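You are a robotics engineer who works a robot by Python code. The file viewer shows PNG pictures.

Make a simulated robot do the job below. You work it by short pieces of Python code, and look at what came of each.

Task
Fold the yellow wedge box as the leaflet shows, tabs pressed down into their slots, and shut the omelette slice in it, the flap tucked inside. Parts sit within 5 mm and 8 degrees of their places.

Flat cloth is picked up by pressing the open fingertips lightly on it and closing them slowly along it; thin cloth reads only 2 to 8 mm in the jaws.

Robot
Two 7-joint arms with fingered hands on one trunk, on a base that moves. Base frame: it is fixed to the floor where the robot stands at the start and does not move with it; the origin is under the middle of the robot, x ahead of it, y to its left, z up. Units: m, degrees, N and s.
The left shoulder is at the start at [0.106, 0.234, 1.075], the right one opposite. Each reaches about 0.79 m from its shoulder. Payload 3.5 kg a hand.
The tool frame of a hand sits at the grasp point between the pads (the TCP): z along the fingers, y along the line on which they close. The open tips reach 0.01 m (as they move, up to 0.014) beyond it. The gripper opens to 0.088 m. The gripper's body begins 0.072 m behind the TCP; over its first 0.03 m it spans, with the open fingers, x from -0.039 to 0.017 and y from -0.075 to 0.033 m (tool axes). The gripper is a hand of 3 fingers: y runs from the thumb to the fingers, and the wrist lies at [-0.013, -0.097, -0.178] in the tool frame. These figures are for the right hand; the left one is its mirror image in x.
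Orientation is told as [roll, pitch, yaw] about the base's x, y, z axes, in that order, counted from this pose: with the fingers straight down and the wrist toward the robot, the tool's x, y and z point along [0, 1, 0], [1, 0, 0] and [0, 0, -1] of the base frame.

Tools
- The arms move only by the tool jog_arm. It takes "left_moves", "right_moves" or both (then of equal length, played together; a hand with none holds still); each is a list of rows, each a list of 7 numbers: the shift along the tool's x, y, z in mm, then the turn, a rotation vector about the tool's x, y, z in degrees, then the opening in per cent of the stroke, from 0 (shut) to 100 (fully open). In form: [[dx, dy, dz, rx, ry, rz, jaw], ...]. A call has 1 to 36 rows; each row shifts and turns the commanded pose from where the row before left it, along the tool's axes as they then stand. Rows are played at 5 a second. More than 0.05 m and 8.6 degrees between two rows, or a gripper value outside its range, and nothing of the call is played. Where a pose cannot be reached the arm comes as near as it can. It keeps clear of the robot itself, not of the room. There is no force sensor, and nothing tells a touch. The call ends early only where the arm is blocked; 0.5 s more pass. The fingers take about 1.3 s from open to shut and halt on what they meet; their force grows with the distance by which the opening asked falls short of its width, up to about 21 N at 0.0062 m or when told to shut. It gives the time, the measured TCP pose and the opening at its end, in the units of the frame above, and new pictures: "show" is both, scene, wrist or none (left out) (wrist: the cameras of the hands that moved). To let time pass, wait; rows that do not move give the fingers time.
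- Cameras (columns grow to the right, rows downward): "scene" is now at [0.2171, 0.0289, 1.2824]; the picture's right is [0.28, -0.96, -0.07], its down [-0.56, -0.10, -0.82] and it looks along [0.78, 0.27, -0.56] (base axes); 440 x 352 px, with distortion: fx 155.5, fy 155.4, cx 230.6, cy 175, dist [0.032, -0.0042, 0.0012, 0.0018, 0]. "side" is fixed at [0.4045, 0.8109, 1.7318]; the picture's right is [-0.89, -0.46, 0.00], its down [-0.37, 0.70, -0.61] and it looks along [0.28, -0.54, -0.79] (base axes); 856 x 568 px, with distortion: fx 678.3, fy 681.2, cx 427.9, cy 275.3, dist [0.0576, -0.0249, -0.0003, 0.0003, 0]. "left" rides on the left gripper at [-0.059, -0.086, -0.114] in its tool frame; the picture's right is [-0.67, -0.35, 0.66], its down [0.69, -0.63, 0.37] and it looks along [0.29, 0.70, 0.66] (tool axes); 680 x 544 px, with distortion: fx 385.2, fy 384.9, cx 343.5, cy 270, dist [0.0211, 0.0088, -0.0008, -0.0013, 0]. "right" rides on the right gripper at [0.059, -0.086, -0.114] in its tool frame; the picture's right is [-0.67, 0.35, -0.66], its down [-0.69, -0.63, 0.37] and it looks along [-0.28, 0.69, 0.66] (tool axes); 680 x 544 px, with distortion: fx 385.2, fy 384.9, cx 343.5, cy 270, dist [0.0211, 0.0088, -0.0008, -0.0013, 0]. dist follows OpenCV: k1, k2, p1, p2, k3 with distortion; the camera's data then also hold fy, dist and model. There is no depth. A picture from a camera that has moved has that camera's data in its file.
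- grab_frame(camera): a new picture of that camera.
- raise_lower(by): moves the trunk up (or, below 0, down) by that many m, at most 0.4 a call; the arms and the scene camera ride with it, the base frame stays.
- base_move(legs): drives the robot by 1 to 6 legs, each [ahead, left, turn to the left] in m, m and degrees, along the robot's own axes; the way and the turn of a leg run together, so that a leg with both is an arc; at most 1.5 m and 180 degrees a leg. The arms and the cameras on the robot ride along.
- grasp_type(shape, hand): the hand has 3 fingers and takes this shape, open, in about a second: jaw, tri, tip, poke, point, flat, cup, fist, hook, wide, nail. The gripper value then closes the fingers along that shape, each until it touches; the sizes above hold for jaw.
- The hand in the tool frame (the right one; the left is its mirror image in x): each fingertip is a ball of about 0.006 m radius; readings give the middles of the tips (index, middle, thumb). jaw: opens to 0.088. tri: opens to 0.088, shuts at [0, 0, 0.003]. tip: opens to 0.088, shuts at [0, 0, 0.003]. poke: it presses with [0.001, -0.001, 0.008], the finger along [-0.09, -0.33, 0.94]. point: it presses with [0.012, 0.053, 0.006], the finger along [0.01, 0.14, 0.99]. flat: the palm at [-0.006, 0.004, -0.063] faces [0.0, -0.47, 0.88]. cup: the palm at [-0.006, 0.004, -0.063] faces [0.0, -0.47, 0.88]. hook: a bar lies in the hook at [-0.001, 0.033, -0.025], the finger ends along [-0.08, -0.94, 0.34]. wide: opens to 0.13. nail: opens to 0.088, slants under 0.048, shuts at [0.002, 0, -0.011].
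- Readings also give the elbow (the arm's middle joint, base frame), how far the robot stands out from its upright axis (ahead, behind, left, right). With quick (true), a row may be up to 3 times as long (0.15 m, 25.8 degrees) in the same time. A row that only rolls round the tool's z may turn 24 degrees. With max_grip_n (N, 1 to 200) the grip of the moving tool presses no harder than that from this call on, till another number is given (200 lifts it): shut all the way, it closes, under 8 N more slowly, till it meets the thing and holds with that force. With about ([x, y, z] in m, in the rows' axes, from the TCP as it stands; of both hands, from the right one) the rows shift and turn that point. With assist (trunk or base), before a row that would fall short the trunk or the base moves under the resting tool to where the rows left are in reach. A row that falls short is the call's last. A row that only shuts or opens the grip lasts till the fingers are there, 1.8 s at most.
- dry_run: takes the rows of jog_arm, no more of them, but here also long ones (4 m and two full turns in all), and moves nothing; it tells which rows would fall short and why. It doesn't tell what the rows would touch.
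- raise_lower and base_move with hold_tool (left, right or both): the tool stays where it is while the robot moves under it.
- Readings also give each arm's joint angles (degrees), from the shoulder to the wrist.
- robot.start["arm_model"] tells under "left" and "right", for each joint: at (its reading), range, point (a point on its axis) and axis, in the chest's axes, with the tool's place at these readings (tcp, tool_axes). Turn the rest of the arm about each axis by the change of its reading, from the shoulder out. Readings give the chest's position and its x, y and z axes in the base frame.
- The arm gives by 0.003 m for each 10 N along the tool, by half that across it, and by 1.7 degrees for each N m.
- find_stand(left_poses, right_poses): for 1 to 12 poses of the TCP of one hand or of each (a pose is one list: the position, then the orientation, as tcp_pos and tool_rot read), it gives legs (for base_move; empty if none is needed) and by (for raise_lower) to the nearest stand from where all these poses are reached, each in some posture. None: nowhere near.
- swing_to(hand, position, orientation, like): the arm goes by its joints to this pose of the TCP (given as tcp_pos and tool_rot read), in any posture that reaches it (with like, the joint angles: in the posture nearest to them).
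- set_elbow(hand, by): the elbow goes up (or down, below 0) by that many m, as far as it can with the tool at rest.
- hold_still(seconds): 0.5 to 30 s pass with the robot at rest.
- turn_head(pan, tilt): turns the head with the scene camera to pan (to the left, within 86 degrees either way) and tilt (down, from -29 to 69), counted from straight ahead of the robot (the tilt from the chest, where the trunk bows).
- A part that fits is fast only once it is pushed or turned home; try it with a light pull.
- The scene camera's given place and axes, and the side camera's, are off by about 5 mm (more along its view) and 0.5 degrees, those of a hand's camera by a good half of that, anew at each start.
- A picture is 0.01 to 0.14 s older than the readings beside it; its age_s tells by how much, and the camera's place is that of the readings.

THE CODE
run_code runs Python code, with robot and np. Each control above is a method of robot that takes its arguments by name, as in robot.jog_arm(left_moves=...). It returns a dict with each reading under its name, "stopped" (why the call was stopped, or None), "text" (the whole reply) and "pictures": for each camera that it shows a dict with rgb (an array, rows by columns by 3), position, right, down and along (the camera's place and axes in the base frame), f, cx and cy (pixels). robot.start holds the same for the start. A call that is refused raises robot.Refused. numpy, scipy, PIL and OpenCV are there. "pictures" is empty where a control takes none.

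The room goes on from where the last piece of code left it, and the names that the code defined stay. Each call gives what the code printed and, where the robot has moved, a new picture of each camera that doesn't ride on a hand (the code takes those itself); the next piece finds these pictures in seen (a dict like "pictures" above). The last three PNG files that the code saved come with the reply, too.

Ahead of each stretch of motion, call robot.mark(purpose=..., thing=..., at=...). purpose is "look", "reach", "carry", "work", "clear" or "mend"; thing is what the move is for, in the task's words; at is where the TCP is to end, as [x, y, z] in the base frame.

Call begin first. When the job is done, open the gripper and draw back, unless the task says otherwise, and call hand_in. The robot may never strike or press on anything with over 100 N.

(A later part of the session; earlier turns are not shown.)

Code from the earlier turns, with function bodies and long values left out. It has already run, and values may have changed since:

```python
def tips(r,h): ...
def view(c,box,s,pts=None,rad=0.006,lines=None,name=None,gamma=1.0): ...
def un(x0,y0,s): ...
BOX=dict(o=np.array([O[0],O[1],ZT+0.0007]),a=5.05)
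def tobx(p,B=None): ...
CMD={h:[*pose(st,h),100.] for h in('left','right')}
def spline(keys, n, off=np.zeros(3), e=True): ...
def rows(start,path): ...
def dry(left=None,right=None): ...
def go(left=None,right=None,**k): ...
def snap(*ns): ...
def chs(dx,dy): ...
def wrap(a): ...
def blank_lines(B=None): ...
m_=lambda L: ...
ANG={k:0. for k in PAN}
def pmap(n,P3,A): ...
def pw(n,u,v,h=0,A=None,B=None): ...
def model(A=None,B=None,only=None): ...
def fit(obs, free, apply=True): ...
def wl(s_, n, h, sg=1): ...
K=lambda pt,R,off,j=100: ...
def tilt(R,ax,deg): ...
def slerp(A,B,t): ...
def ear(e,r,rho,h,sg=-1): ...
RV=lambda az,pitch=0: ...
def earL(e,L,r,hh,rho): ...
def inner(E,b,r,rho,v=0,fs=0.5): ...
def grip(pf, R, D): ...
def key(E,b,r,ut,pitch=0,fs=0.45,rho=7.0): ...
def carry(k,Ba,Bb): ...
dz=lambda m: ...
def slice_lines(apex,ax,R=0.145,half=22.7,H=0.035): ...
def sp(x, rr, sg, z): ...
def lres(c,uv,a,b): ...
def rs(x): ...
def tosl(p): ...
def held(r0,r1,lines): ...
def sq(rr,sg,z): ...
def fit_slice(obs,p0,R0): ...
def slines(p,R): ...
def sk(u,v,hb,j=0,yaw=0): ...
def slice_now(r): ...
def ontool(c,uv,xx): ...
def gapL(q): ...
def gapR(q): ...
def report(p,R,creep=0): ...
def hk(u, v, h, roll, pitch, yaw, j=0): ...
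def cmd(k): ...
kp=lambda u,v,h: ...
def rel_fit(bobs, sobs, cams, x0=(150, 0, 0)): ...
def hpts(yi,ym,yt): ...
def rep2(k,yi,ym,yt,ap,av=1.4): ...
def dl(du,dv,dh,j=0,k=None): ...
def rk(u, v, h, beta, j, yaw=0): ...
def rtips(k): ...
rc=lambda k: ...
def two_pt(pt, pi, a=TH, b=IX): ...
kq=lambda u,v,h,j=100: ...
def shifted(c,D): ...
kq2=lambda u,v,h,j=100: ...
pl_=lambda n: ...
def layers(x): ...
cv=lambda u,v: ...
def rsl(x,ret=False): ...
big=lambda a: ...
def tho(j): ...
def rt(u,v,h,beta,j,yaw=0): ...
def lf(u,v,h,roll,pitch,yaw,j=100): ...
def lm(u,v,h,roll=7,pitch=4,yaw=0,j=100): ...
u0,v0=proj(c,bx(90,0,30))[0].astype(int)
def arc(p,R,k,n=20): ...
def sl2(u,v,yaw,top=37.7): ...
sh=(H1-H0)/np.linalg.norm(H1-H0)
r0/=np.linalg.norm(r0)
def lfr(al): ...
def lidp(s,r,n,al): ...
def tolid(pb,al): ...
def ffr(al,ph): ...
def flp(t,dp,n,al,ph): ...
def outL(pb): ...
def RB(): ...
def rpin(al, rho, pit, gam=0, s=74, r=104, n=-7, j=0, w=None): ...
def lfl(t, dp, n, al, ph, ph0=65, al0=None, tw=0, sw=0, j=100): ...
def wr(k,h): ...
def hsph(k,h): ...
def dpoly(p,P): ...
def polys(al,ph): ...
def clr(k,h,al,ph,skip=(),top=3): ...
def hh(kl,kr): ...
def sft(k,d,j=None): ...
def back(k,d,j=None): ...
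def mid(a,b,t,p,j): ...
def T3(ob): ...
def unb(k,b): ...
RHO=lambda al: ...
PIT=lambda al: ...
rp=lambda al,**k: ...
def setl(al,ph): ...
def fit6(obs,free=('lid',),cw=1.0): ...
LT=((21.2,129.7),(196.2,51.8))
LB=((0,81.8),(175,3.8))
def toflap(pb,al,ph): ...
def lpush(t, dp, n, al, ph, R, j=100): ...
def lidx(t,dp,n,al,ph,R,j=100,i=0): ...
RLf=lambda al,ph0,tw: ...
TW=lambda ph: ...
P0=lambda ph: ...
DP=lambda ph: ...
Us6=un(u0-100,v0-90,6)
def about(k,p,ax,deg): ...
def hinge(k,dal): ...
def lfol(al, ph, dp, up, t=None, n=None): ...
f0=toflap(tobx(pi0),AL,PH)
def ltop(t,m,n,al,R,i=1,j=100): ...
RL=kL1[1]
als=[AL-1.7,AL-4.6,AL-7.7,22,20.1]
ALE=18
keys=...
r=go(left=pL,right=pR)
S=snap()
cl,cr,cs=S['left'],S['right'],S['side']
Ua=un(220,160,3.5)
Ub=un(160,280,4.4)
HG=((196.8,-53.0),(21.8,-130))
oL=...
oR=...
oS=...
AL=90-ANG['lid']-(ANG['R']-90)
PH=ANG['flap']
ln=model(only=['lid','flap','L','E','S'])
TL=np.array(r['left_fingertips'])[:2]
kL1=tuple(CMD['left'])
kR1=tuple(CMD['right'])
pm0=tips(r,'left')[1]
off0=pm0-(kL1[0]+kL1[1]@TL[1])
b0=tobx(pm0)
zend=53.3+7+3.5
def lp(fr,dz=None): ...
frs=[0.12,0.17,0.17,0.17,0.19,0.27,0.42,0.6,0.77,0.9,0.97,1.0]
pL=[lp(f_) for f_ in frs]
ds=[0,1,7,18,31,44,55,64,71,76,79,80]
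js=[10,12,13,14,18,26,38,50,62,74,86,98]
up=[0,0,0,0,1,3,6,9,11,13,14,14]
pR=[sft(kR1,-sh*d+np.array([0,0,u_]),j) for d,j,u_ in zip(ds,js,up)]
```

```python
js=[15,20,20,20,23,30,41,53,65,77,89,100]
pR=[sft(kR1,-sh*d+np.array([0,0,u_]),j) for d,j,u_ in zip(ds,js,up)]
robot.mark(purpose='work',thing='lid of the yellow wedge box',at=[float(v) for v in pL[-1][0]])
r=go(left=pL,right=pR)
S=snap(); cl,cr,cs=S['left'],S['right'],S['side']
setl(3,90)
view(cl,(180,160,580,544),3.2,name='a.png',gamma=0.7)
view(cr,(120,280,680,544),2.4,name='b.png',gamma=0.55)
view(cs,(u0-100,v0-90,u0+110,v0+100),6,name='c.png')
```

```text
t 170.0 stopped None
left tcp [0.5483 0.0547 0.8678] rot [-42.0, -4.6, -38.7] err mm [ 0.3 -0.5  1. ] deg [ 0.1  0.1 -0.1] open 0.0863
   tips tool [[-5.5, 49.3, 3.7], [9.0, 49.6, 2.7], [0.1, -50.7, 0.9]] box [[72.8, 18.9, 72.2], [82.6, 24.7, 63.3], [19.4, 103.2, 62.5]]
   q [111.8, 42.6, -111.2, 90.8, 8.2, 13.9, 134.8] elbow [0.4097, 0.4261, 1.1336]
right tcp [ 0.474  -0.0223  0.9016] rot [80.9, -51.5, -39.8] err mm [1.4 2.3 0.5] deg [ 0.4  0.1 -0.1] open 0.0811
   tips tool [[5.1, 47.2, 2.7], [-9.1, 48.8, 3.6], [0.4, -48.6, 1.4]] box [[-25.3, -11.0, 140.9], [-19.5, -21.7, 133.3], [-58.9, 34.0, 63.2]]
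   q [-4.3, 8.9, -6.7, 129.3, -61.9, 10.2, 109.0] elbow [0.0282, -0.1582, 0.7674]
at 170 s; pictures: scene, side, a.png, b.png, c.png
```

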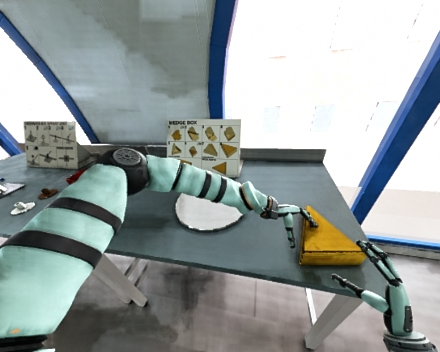

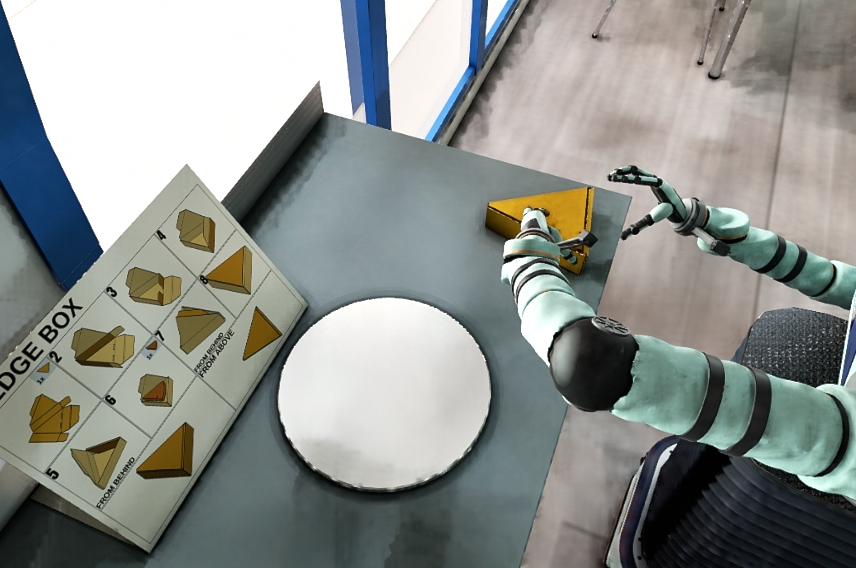

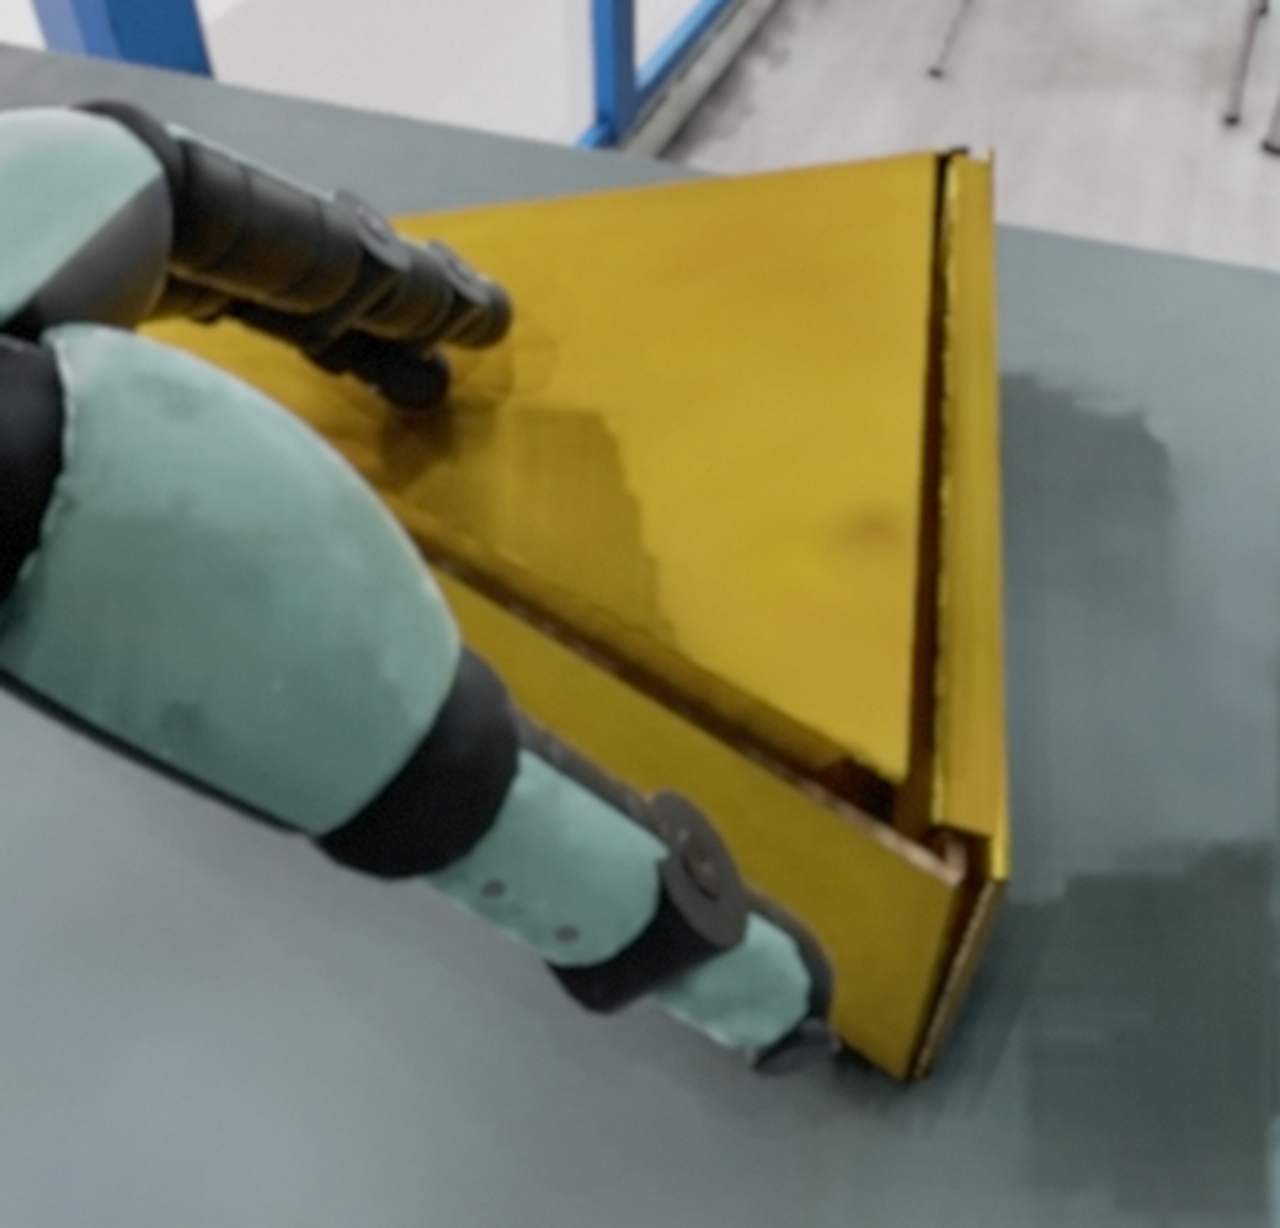

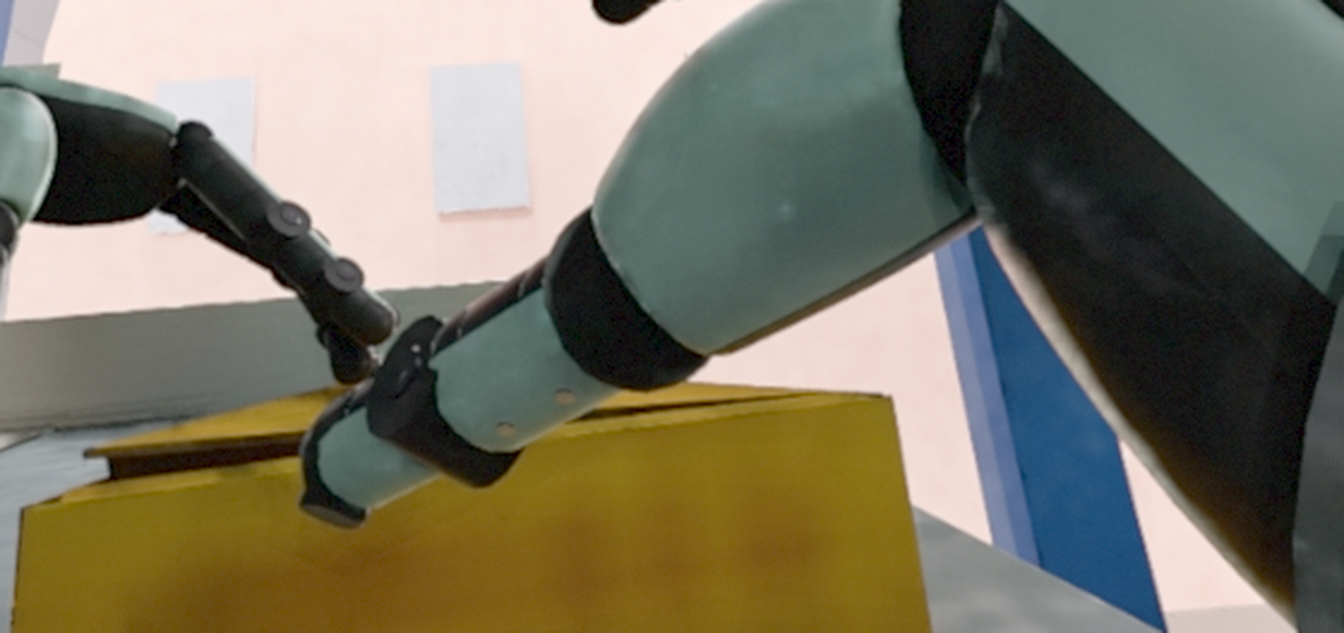

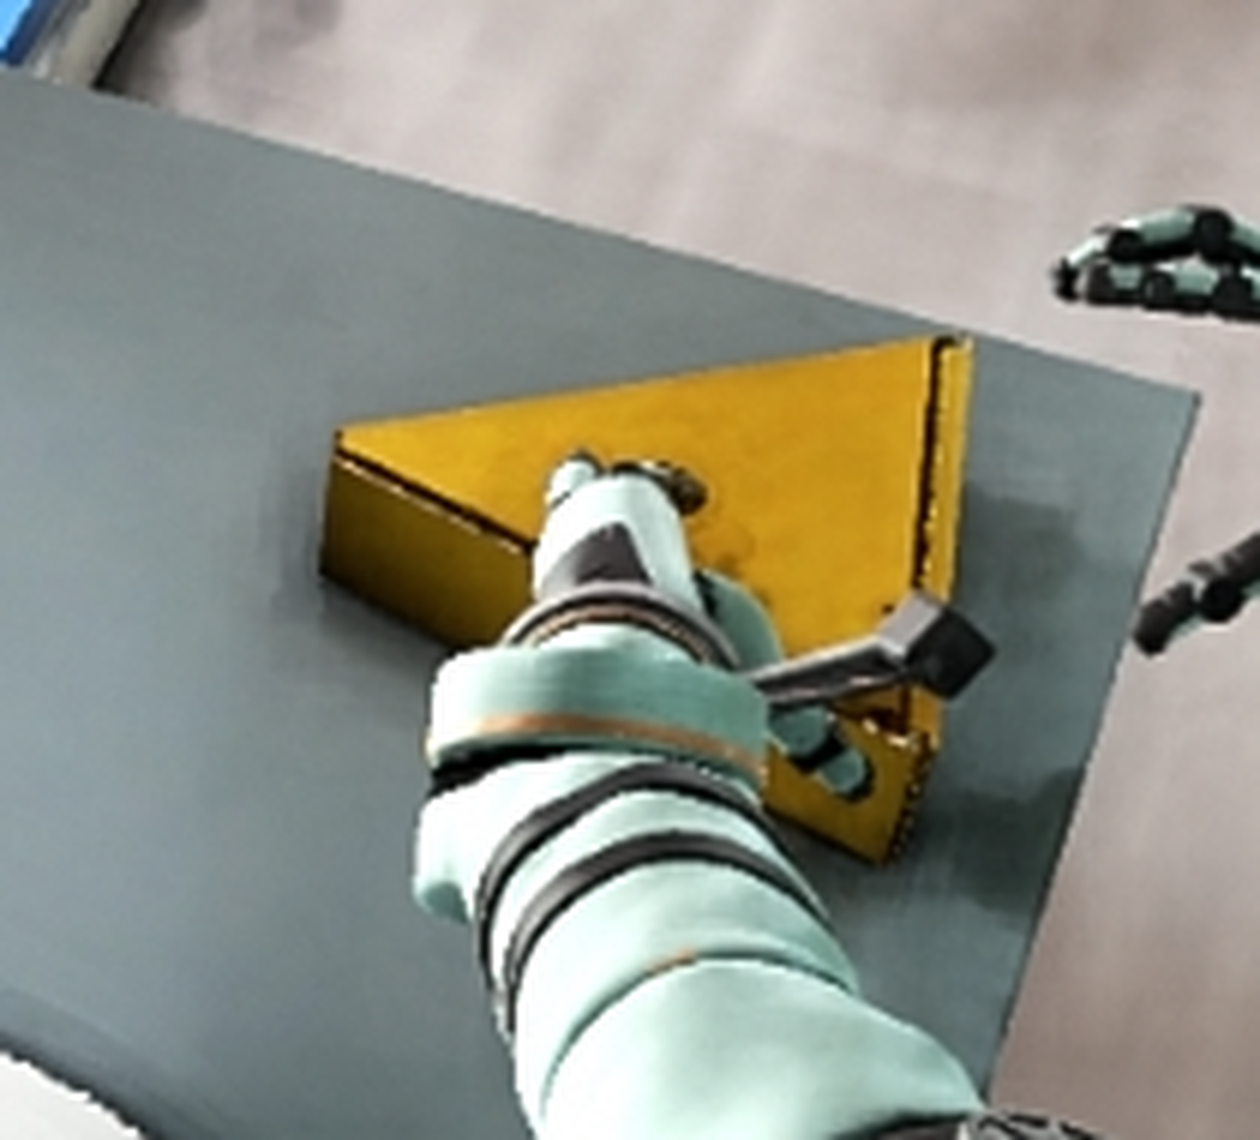

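```python
k=tuple(CMD['left'])
pL=[sft(k,(0,0.1,-1.5)),sft(k,(0,0.2,-2.9)),sft(k,(0,0.2,-3.5))]
robot.mark(purpose='work',thing='lid of the yellow wedge box',at=[float(v) for v in pL[-1][0]])
r=go(left=pL)
S=snap(); cl,cr,cs=S['left'],S['right'],S['side']
view(cl,(180,160,580,544),3.2,name='a.png',gamma=0.7)
view(cr,(115,420,300,544),7,name='b.png',gamma=0.55)
view(cr,(300,400,520,520),6,name='c.png',gamma=0.55)
```

```text
t 171.0 stopped None
left tcp [0.5474 0.0547 0.8651] rot [-42.0, -4.7, -38.7] err mm [-0.5 -0.7  1.8] deg [ 0.   0.  -0.1] open 0.0872
   tips tool [[-5.5, 49.3, 3.7], [8.9, 50.3, 3.4], [0.1, -50.7, 0.9]] box [[71.9, 19.1, 69.6], [81.8, 24.1, 60.3], [18.6, 103.4, 59.7]]
   q [111.3, 42.5, -111.0, 90.8, 8.1, 13.7, 134.5] elbow [0.4084, 0.4266, 1.1313]
right tcp [ 0.474  -0.0222  0.9017] rot [80.9, -51.5, -39.8] err mm [1.4 2.4 0.6] deg [ 0.4  0.1 -0.1] open 0.0836
   tips tool [[5.2, 50.3, 2.2], [-9.1, 50.3, 4.2], [0.7, -49.7, 1.0]] box [[-24.6, -12.7, 143.5], [-18.4, -22.1, 134.6], [-59.7, 34.7, 62.6]]
   q [-4.3, 8.9, -6.7, 129.3, -61.9, 10.2, 109.0] elbow [0.0282, -0.1582, 0.7674]
at 171 s; pictures: scene, side, a.png, b.png, c.png
```

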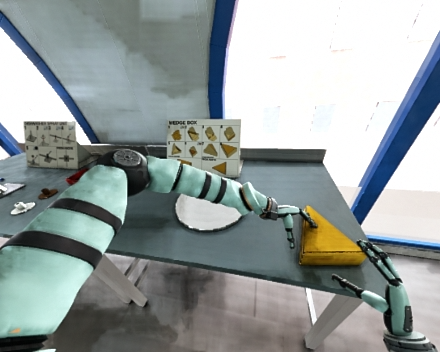

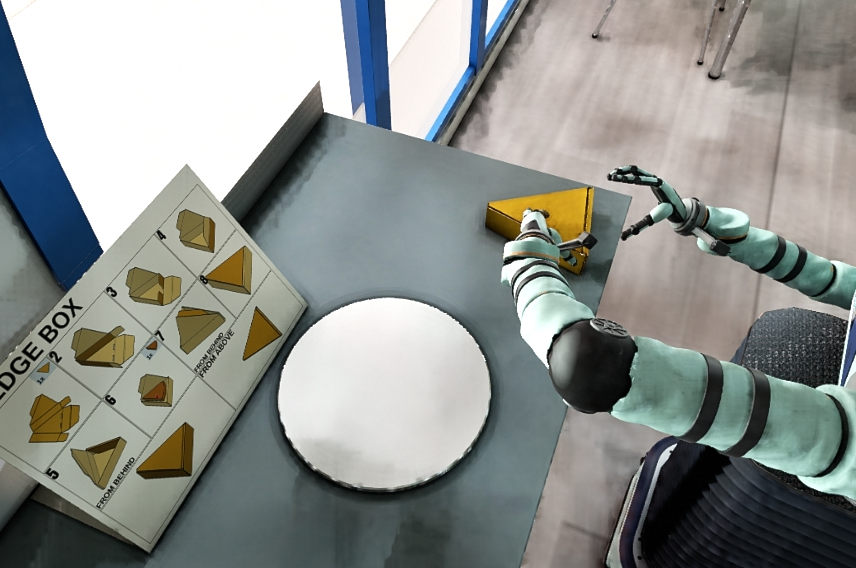

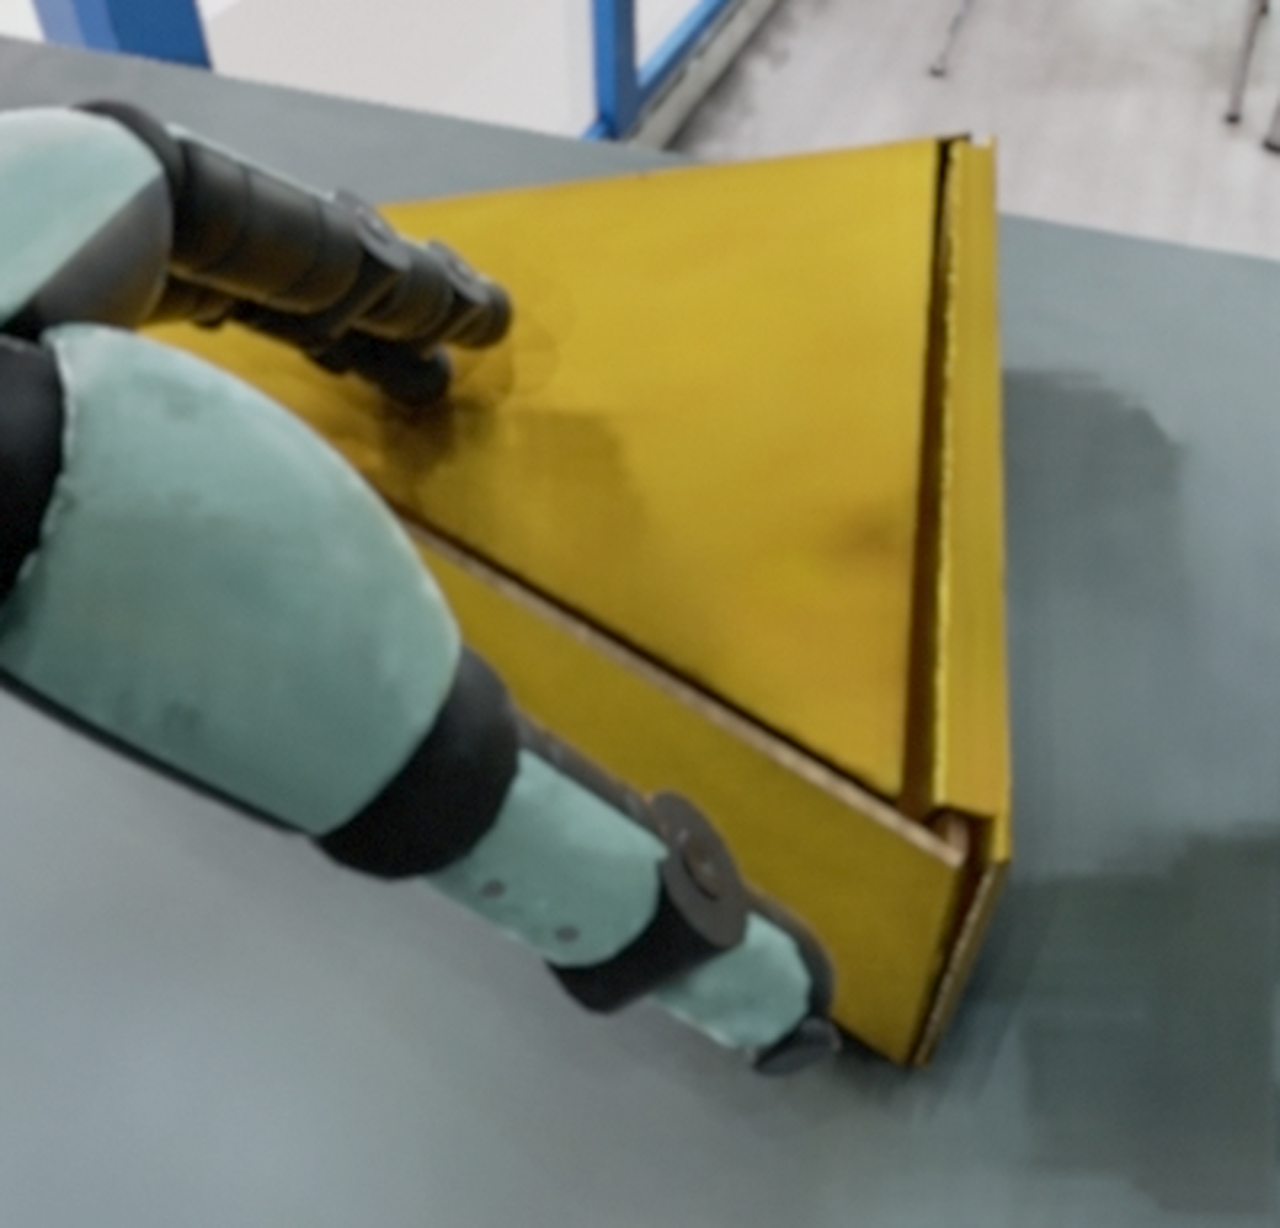

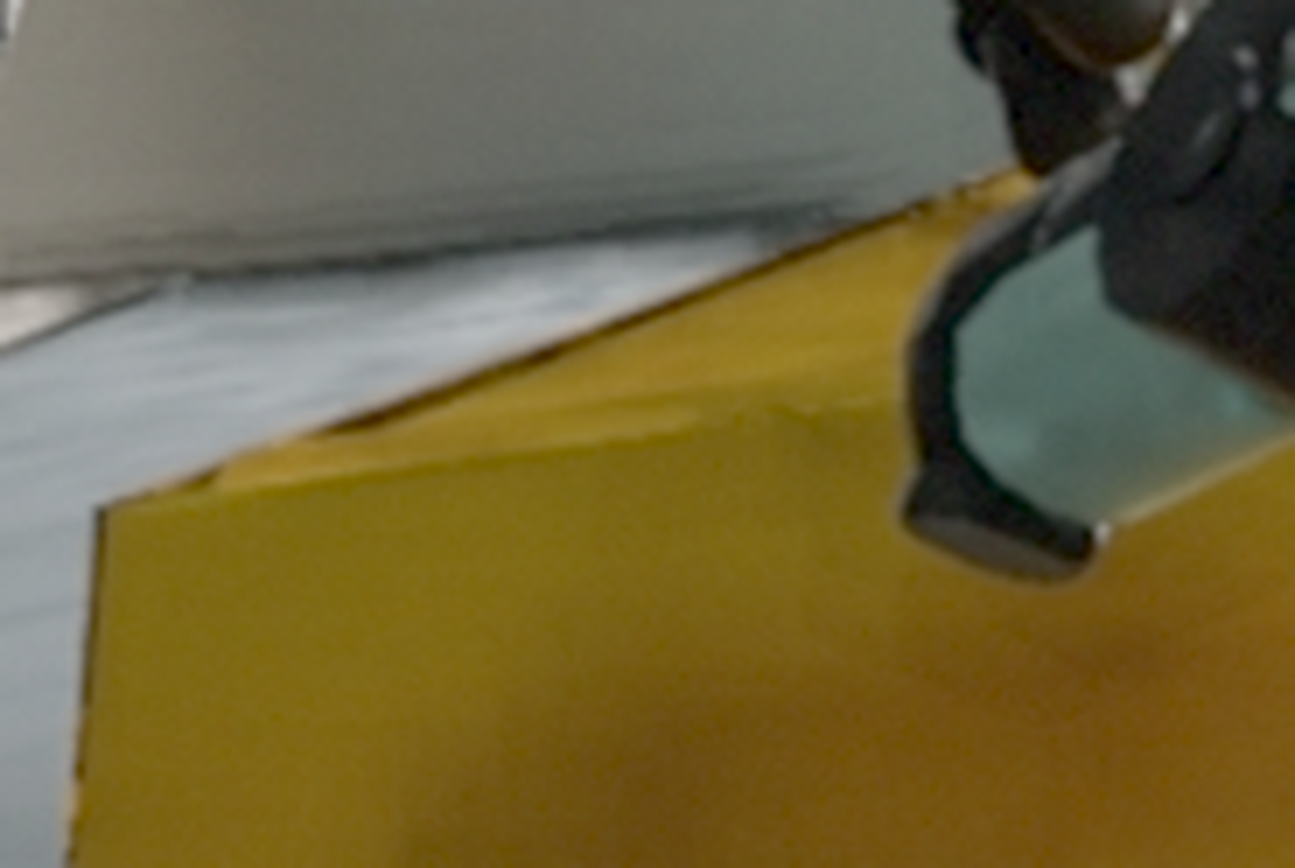

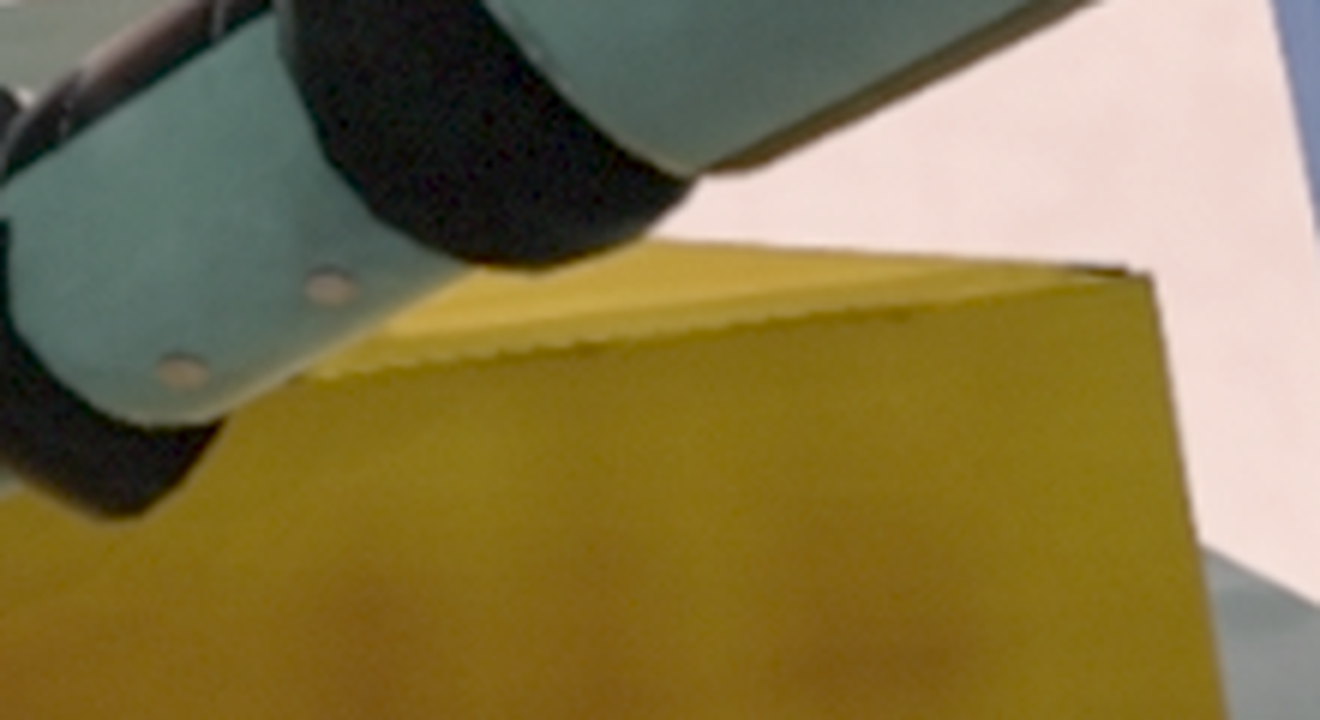

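```python
k=tuple(CMD['left'])
pL=[sft(k,(0,0,2.5)),sft(k,(0,0.5,7)),sft(k,(0,1,11))]
robot.mark(purpose='clear',thing='lid of the yellow wedge box',at=[float(v) for v in pL[-1][0]])
r=go(left=pL)
S0=S; S=snap(); cl,cr,cs=S['left'],S['right'],S['side']
view(cl,(180,160,580,544),3.2,name='a.png',gamma=0.7)
view(cr,(115,400,320,544),6.3,name='b.png',gamma=0.55)
```

```text
t 171.9 stopped None
left tcp [0.5469 0.0563 0.8744] rot [-42.0, -4.7, -38.5] err mm [-0.7 -0.1  0.1] deg [0.  0.  0.1] open 0.0867
   tips tool [[-5.5, 49.3, 3.7], [8.7, 50.6, 3.0], [0.1, -50.7, 0.9]] box [[72.0, 20.9, 78.9], [82.1, 25.7, 70.0], [18.4, 105.0, 69.0]]
   q [113.1, 43.2, -111.7, 91.7, 8.5, 14.1, 135.3] elbow [0.4051, 0.4312, 1.1412]
right tcp [ 0.474  -0.0223  0.9018] rot [80.9, -51.5, -39.8] err mm [1.4 2.3 0.7] deg [ 0.4  0.1 -0.1] open 0.0836
   tips tool [[5.2, 50.3, 2.2], [-9.1, 50.3, 4.2], [0.7, -49.7, 1.0]] box [[-24.7, -12.8, 143.6], [-18.5, -22.2, 134.7], [-59.7, 34.6, 62.7]]
   q [-4.3, 8.9, -6.7, 129.3, -61.9, 10.3, 108.9] elbow [0.0282, -0.1582, 0.7674]
at 172 s; pictures: scene, side, a.png, b.png
```

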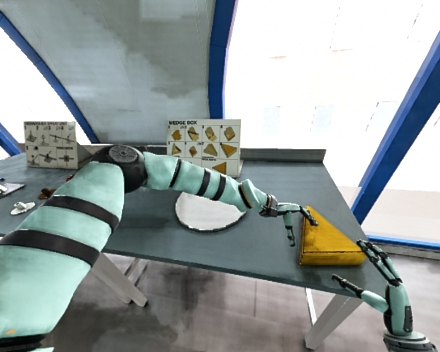

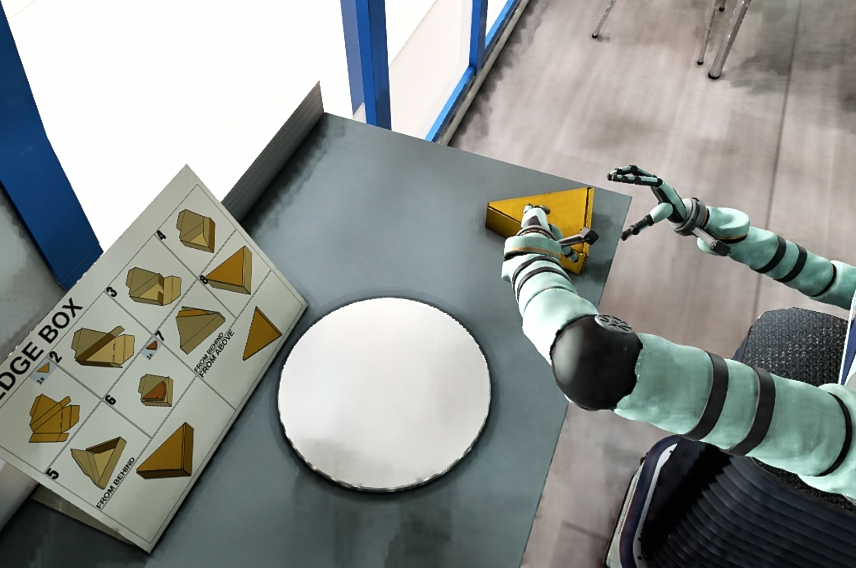

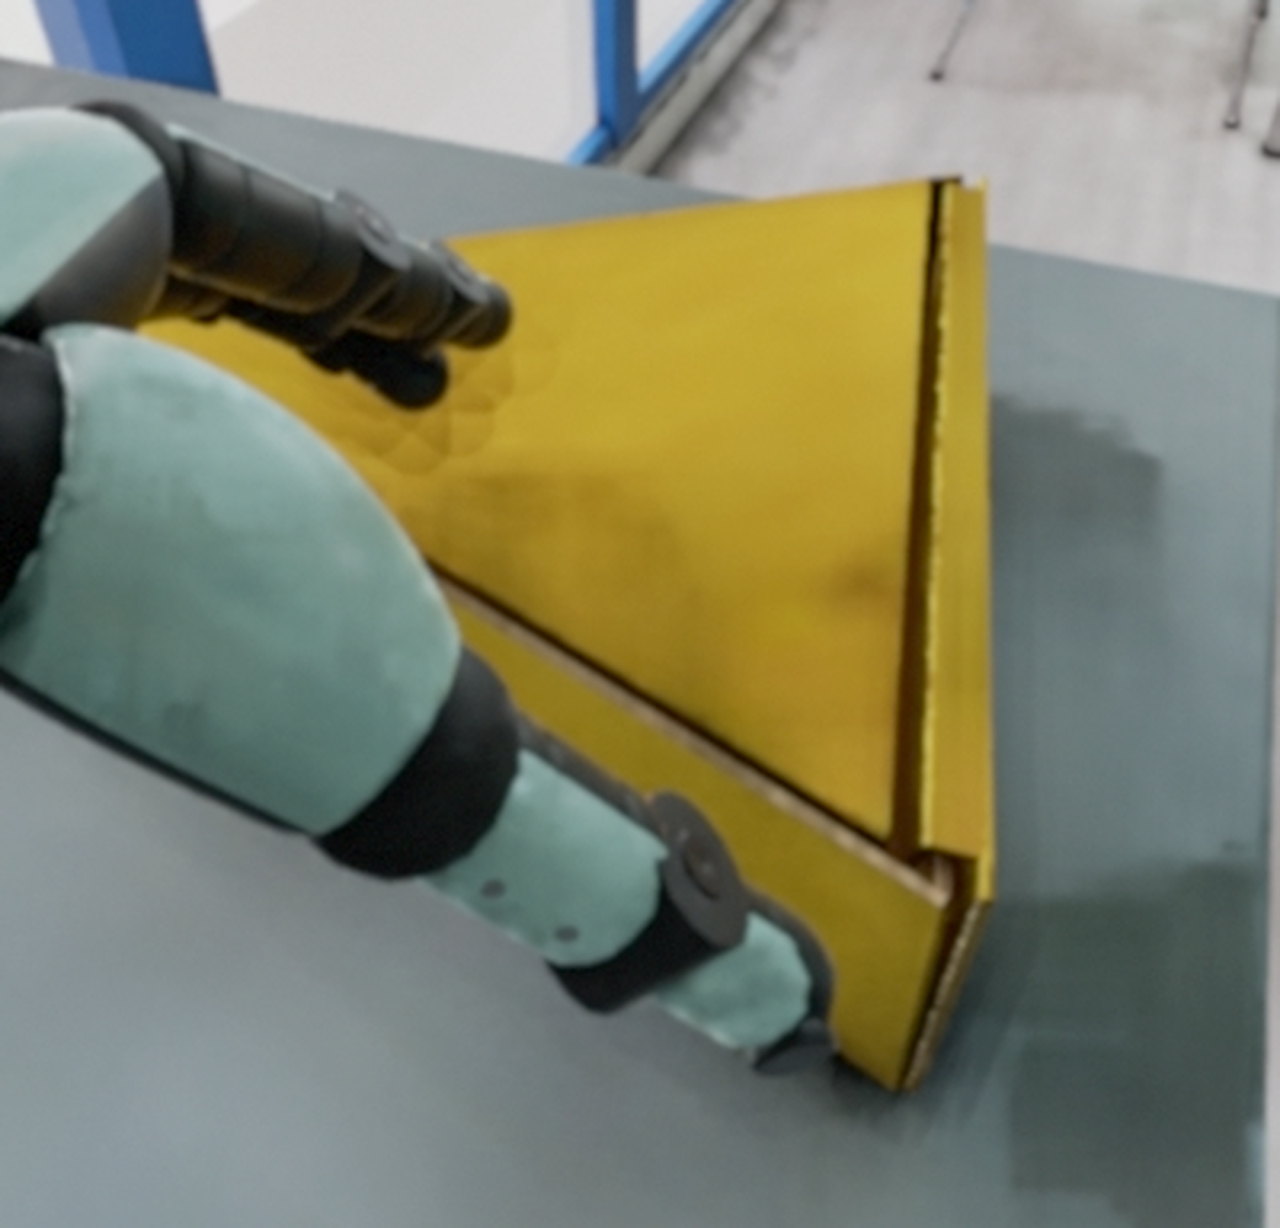

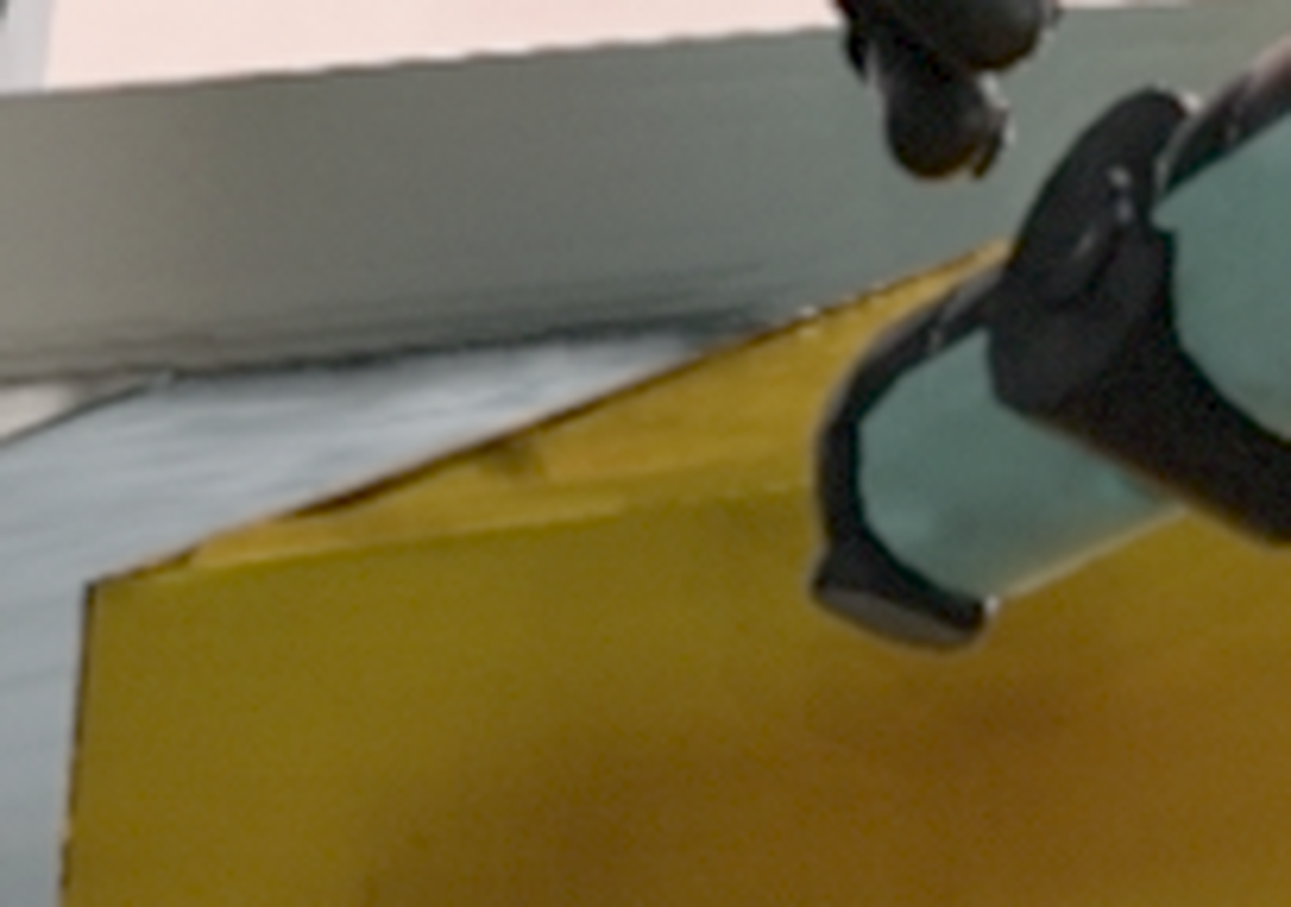

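```python
kl=tuple(CMD['left']); kr=tuple(CMD['right'])
pL=spline([kl,sft(kl,(-5,20,30)),sft(kl,(-25,115,95))],9)
pR=spline([kr,sft(kr,(-12,-12,25)),sft(kr,(-25,-45,75))],9)
d=robot.dry_run(left_moves=rows(CMD['left'],pL),right_moves=rows(CMD['right'],pR)); print(d['text'])
if 'every row is in reach' in d['text']:
    robot.mark(purpose='clear',thing='yellow wedge box',at=[float(v) for v in pL[-1][0]])
    r=go(left=pL,right=pR)
    S=snap(); cl,cr,cs=S['left'],S['right'],S['side']
    view(cl,(0,0,680,544),2,name='a.png',gamma=0.7)
    view(cr,(0,0,680,544),2,name='b.png',gamma=0.6)
    view(S['scene'],(270,180,400,290),9,name='c.png',gamma=0.8)
```

```text
every row is in reach
left fingertips at the last pose, as now bent (base frame): [[0.528, 0.125, 0.975], [0.536, 0.132, 0.966], [0.454, 0.191, 0.965]]
right fingertips at the last pose, as now bent (base frame): [[0.484, -0.088, 1.019], [0.493, -0.096, 1.01], [0.438, -0.053, 0.937]]
t 174.7 stopped None
left tcp [0.4927 0.16   0.9701] rot [-41.9, -4.7, -38.6] err mm [-0.1 -0.5  0.8] deg [ 0.1 -0.1  0. ] open 0.0867
   tips tool [[-5.5, 49.3, 3.7], [8.7, 50.6, 3.0], [0.1, -50.7, 0.9]] box [[47.4, 135.3, 174.6], [57.5, 140.1, 165.7], [-6.0, 219.4, 164.7]]
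   q [131.7, 67.2, -123.4, 113.5, 5.7, 21.0, 136.7] elbow [0.326, 0.5209, 1.2264]
right tcp [ 0.4617 -0.073   0.9764] rot [80.9, -51.5, -39.8] err mm [1.2 1.6 0.3] deg [ 0.4  0.1 -0.1] open 0.0836
   tips tool [[5.2, 50.3, 2.2], [-9.1, 50.3, 4.2], [0.7, -49.7, 1.0]] box [[-50.1, -58.3, 218.2], [-43.9, -67.8, 209.3], [-85.2, -10.9, 137.3]]
   q [-2.4, 35.7, -3.5, 141.5, -47.2, -13.2, 127.3] elbow [0.054, -0.2909, 0.8178]
at 175 s; pictures: scene, side, a.png, b.png, c.png
```

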